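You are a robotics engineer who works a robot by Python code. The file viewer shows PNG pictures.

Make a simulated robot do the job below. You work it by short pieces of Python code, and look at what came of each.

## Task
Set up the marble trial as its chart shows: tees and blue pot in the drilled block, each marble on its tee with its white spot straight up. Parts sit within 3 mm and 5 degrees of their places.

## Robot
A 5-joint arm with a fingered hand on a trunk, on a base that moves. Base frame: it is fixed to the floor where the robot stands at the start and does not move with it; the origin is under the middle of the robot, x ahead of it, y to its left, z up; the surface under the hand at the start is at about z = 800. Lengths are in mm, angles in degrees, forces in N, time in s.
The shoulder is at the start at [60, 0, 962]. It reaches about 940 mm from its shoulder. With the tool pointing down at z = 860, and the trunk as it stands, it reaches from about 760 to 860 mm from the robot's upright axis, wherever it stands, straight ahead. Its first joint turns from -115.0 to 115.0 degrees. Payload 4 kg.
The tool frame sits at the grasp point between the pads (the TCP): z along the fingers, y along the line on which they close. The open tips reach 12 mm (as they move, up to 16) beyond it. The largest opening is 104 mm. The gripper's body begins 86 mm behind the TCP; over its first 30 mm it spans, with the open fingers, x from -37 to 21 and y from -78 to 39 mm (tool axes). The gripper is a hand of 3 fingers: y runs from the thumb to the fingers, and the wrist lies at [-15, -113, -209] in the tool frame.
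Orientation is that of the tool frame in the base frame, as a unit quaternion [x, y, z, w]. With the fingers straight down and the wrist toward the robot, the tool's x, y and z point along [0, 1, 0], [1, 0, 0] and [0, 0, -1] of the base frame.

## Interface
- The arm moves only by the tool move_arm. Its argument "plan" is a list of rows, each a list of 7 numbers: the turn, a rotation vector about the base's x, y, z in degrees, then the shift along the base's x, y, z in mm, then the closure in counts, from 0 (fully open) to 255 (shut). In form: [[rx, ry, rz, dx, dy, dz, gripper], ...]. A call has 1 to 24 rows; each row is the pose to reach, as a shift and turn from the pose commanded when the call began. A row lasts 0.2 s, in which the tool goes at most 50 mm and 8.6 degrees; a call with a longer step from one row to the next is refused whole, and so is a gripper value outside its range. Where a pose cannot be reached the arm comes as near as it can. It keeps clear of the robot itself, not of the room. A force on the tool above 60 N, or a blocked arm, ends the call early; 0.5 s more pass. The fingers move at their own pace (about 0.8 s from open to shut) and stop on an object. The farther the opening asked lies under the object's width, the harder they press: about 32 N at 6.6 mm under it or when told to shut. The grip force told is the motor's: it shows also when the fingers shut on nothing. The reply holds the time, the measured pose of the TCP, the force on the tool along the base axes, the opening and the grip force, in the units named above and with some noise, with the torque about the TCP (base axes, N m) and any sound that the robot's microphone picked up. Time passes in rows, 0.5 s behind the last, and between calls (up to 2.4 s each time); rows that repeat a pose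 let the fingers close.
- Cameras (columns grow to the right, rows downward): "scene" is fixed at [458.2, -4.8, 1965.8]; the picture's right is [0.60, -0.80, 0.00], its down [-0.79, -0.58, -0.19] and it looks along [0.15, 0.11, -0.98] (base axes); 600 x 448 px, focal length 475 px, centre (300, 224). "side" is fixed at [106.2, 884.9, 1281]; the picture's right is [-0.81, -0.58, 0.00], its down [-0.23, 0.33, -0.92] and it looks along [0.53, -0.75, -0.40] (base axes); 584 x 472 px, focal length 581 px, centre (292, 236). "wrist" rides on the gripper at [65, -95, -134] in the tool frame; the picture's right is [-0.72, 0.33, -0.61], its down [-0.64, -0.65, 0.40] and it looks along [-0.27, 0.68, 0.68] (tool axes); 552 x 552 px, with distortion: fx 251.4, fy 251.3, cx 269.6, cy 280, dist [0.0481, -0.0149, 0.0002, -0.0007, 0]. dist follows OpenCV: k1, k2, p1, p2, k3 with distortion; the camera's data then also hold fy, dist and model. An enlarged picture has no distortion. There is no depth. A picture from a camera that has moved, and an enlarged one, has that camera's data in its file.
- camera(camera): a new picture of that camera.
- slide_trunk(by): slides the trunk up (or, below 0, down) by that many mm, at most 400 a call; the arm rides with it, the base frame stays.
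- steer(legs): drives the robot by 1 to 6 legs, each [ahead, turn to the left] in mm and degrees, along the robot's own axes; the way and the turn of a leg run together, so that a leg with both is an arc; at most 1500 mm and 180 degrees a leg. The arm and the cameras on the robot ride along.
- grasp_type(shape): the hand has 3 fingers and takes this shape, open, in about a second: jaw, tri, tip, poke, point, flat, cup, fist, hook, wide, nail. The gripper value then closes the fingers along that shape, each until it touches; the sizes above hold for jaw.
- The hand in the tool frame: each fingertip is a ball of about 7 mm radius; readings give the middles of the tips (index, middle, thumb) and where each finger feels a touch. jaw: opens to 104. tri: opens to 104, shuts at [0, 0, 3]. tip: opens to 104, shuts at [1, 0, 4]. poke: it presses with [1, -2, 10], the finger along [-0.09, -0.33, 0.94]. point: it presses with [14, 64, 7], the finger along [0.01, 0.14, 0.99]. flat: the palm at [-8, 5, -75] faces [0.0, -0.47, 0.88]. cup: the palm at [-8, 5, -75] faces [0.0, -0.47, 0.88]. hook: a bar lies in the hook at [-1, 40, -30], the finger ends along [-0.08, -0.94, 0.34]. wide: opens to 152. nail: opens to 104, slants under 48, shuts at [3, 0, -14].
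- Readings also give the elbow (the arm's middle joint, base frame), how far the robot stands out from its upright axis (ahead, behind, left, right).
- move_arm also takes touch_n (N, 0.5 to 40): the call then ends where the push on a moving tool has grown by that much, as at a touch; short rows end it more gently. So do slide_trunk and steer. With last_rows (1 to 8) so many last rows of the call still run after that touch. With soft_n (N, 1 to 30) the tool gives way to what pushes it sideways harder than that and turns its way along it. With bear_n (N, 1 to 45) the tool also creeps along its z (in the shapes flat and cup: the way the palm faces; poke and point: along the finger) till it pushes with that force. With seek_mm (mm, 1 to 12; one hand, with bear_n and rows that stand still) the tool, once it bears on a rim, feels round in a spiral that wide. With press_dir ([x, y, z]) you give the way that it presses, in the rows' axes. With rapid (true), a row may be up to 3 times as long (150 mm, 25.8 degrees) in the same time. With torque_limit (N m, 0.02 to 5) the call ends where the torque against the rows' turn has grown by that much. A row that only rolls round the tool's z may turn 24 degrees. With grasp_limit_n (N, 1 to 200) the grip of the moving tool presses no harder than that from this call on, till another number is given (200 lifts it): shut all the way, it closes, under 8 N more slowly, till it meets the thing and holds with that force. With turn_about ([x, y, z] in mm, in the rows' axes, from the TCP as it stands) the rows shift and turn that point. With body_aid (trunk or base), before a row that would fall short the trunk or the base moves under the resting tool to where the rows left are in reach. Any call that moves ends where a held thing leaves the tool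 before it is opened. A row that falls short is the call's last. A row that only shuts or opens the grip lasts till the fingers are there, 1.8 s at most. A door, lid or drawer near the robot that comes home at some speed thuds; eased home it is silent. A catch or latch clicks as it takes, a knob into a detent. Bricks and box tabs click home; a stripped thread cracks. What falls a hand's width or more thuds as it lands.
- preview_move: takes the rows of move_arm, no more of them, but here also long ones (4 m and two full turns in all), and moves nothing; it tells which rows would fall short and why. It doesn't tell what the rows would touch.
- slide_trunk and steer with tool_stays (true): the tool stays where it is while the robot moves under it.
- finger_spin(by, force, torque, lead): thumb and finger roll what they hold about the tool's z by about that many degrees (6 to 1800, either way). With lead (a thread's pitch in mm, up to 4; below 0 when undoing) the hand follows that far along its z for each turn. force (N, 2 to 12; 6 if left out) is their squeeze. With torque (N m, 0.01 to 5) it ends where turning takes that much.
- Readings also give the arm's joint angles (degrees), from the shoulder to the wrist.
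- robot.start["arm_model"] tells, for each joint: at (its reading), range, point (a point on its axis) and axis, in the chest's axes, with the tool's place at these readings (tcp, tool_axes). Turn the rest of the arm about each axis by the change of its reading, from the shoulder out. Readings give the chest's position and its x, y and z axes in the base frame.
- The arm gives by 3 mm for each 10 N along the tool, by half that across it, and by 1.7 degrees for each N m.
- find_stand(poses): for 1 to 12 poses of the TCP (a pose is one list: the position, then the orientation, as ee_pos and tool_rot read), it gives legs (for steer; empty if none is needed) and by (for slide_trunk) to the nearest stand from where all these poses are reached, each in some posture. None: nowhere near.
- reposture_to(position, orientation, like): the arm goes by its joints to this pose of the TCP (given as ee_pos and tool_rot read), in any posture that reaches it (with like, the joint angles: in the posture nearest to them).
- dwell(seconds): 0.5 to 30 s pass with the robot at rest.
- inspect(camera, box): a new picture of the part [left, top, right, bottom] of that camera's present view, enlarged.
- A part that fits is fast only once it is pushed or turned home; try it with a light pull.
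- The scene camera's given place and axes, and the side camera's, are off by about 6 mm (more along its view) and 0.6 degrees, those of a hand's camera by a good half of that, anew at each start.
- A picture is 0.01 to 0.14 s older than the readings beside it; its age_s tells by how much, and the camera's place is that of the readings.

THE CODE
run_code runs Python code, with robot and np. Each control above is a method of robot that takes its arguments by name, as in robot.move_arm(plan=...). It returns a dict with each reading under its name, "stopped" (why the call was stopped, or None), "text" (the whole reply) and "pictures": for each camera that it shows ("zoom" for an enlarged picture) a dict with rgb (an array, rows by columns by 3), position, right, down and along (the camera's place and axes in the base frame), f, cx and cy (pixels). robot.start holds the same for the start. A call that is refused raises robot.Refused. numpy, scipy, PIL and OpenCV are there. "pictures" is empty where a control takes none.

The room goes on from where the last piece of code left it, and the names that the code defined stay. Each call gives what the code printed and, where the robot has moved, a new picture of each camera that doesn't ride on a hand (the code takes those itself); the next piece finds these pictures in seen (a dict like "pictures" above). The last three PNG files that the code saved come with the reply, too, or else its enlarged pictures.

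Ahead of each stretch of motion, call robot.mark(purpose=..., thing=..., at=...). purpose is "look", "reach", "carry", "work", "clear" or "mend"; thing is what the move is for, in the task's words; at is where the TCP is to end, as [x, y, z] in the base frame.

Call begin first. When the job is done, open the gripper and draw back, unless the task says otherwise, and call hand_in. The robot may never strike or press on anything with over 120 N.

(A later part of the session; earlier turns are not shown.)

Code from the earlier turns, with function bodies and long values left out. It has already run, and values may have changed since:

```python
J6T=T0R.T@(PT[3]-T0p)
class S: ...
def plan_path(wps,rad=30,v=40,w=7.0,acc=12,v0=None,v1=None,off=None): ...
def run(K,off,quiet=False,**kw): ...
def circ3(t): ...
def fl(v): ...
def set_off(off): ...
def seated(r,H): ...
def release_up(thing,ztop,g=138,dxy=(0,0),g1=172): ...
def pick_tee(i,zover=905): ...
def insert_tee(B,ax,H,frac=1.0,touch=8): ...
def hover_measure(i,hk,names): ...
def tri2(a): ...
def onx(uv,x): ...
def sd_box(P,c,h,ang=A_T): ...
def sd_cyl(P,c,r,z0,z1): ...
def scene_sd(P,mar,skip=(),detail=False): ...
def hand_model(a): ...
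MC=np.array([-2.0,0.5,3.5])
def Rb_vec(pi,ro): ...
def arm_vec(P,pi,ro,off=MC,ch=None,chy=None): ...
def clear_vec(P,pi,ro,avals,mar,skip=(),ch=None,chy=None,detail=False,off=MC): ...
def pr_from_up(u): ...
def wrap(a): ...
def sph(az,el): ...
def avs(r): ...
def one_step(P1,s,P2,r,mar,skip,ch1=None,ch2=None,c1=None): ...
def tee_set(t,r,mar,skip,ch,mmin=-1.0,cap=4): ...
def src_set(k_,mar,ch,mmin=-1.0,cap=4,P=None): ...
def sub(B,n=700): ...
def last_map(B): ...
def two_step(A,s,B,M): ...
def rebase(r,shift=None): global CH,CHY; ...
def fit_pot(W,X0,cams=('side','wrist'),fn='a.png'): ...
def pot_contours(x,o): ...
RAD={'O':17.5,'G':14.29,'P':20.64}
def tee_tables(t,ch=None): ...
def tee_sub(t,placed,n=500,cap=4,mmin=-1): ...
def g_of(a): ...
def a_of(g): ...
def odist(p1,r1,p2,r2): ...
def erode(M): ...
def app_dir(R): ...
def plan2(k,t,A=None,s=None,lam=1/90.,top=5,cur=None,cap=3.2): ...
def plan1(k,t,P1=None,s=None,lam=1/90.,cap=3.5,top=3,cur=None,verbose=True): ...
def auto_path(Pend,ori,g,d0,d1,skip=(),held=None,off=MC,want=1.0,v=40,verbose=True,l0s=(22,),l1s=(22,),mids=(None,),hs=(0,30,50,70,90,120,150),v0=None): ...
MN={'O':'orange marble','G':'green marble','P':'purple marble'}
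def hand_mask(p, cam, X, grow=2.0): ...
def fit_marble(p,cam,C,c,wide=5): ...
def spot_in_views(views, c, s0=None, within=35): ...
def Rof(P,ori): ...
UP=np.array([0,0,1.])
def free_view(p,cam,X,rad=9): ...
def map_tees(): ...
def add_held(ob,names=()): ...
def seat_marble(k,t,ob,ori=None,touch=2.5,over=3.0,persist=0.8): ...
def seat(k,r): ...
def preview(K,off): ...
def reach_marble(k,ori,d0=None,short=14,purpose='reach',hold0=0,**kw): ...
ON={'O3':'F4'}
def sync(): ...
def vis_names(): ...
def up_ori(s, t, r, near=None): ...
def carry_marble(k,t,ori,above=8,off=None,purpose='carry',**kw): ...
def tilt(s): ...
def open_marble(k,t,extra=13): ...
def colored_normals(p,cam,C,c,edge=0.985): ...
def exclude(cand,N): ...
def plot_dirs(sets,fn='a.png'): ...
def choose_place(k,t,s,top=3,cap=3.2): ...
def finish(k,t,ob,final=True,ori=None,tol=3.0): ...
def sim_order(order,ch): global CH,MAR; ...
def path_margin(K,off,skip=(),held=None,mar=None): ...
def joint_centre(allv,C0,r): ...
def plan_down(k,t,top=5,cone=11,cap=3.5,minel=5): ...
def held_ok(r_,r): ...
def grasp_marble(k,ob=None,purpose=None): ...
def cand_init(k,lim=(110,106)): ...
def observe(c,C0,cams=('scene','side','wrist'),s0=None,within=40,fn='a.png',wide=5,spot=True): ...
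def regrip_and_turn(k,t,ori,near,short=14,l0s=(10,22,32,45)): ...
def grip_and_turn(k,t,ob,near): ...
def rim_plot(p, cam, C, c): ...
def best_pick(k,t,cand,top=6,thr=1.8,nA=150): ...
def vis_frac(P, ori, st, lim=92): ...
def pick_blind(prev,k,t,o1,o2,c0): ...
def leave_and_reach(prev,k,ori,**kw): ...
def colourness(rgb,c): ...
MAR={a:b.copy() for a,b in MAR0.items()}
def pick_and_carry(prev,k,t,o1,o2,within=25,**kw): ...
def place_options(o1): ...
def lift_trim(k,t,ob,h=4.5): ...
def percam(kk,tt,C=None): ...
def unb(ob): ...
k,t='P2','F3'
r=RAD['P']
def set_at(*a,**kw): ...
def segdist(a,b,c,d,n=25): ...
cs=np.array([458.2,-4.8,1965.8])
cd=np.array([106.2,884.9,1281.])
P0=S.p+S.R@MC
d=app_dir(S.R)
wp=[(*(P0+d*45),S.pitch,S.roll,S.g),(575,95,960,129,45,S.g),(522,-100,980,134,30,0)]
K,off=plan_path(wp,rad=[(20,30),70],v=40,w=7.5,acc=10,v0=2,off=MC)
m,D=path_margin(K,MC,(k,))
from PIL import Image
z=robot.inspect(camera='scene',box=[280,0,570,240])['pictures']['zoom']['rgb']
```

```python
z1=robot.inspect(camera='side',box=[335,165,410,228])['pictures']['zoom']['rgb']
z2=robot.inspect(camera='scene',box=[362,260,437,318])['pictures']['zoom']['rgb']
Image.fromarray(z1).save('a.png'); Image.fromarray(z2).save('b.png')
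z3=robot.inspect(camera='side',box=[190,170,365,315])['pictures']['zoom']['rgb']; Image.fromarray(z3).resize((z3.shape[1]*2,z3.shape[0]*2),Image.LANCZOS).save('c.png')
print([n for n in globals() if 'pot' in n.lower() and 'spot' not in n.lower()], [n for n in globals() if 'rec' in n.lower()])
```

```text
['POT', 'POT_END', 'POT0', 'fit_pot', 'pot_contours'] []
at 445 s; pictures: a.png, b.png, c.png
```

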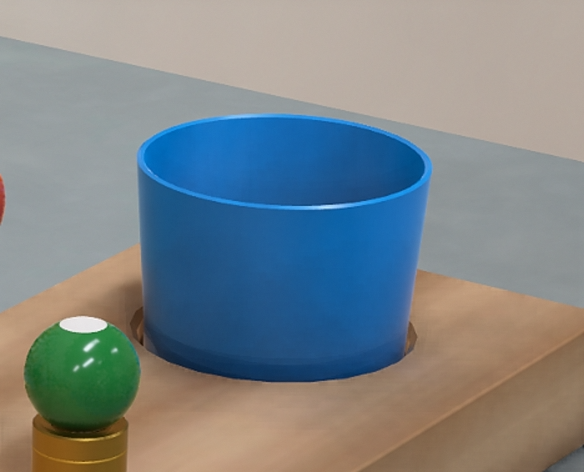

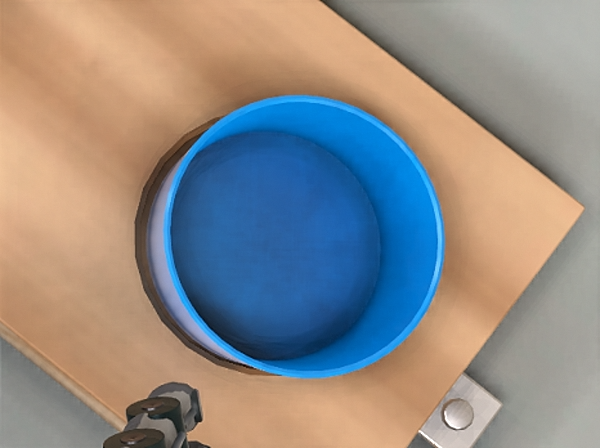

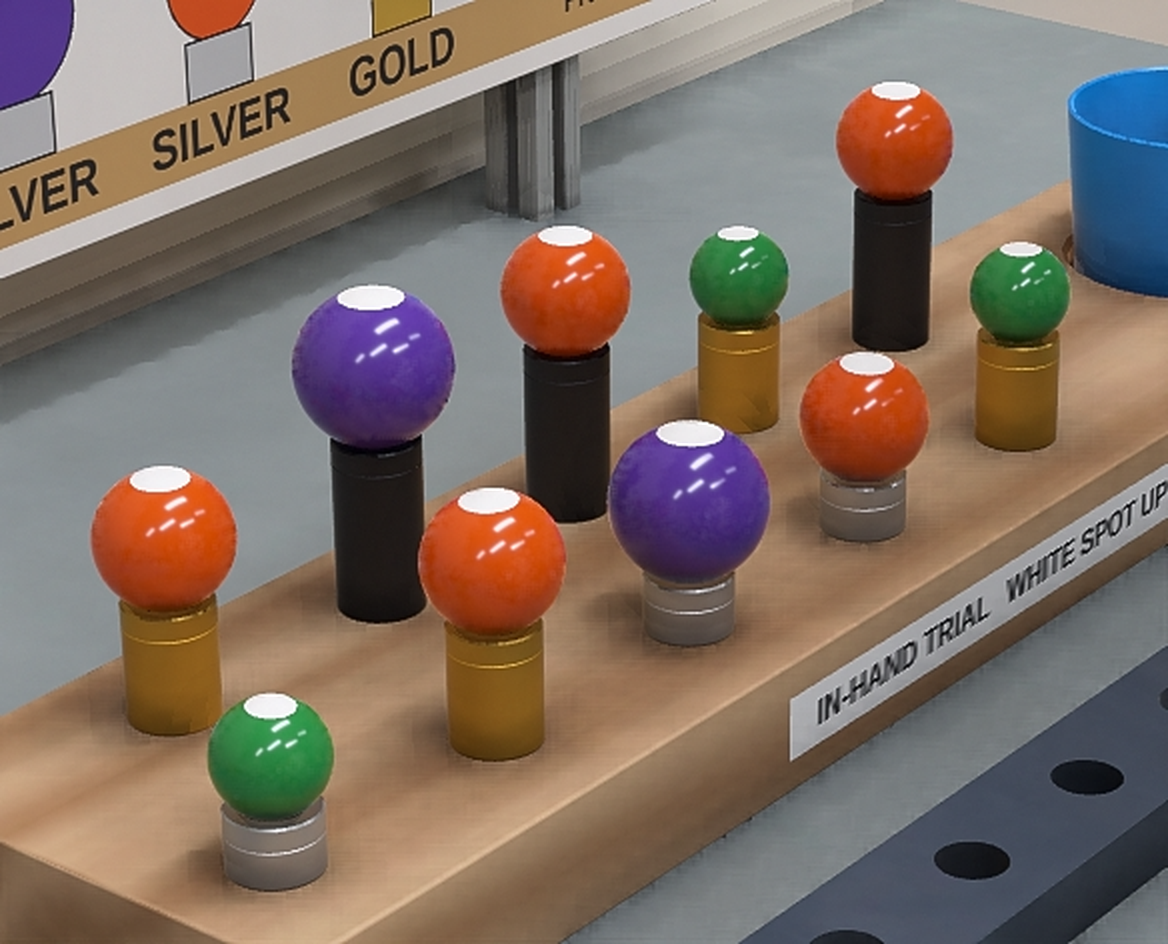

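```python
X=np.array([639,-147.5,887.]); print(fit_pot(None,[X,X],cams=('side','scene')))
```

```text
side [ 641.69 -149.61  887.  ] 40.03737414032253 61
scene [ 640.26 -148.99  887.  ] 40.988105444468054 85
(array([ 640.66, -148.73,  887.37]), [np.float64(0.5108941302111977), np.float64(0.5108941302112011)])
at 447 s; pictures: a.png
```

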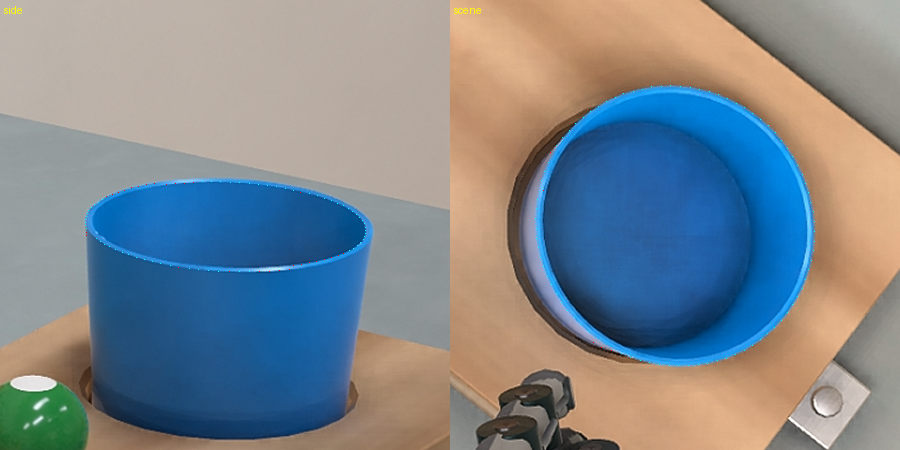

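Request:
hand_in()

```text
Handed in.
```

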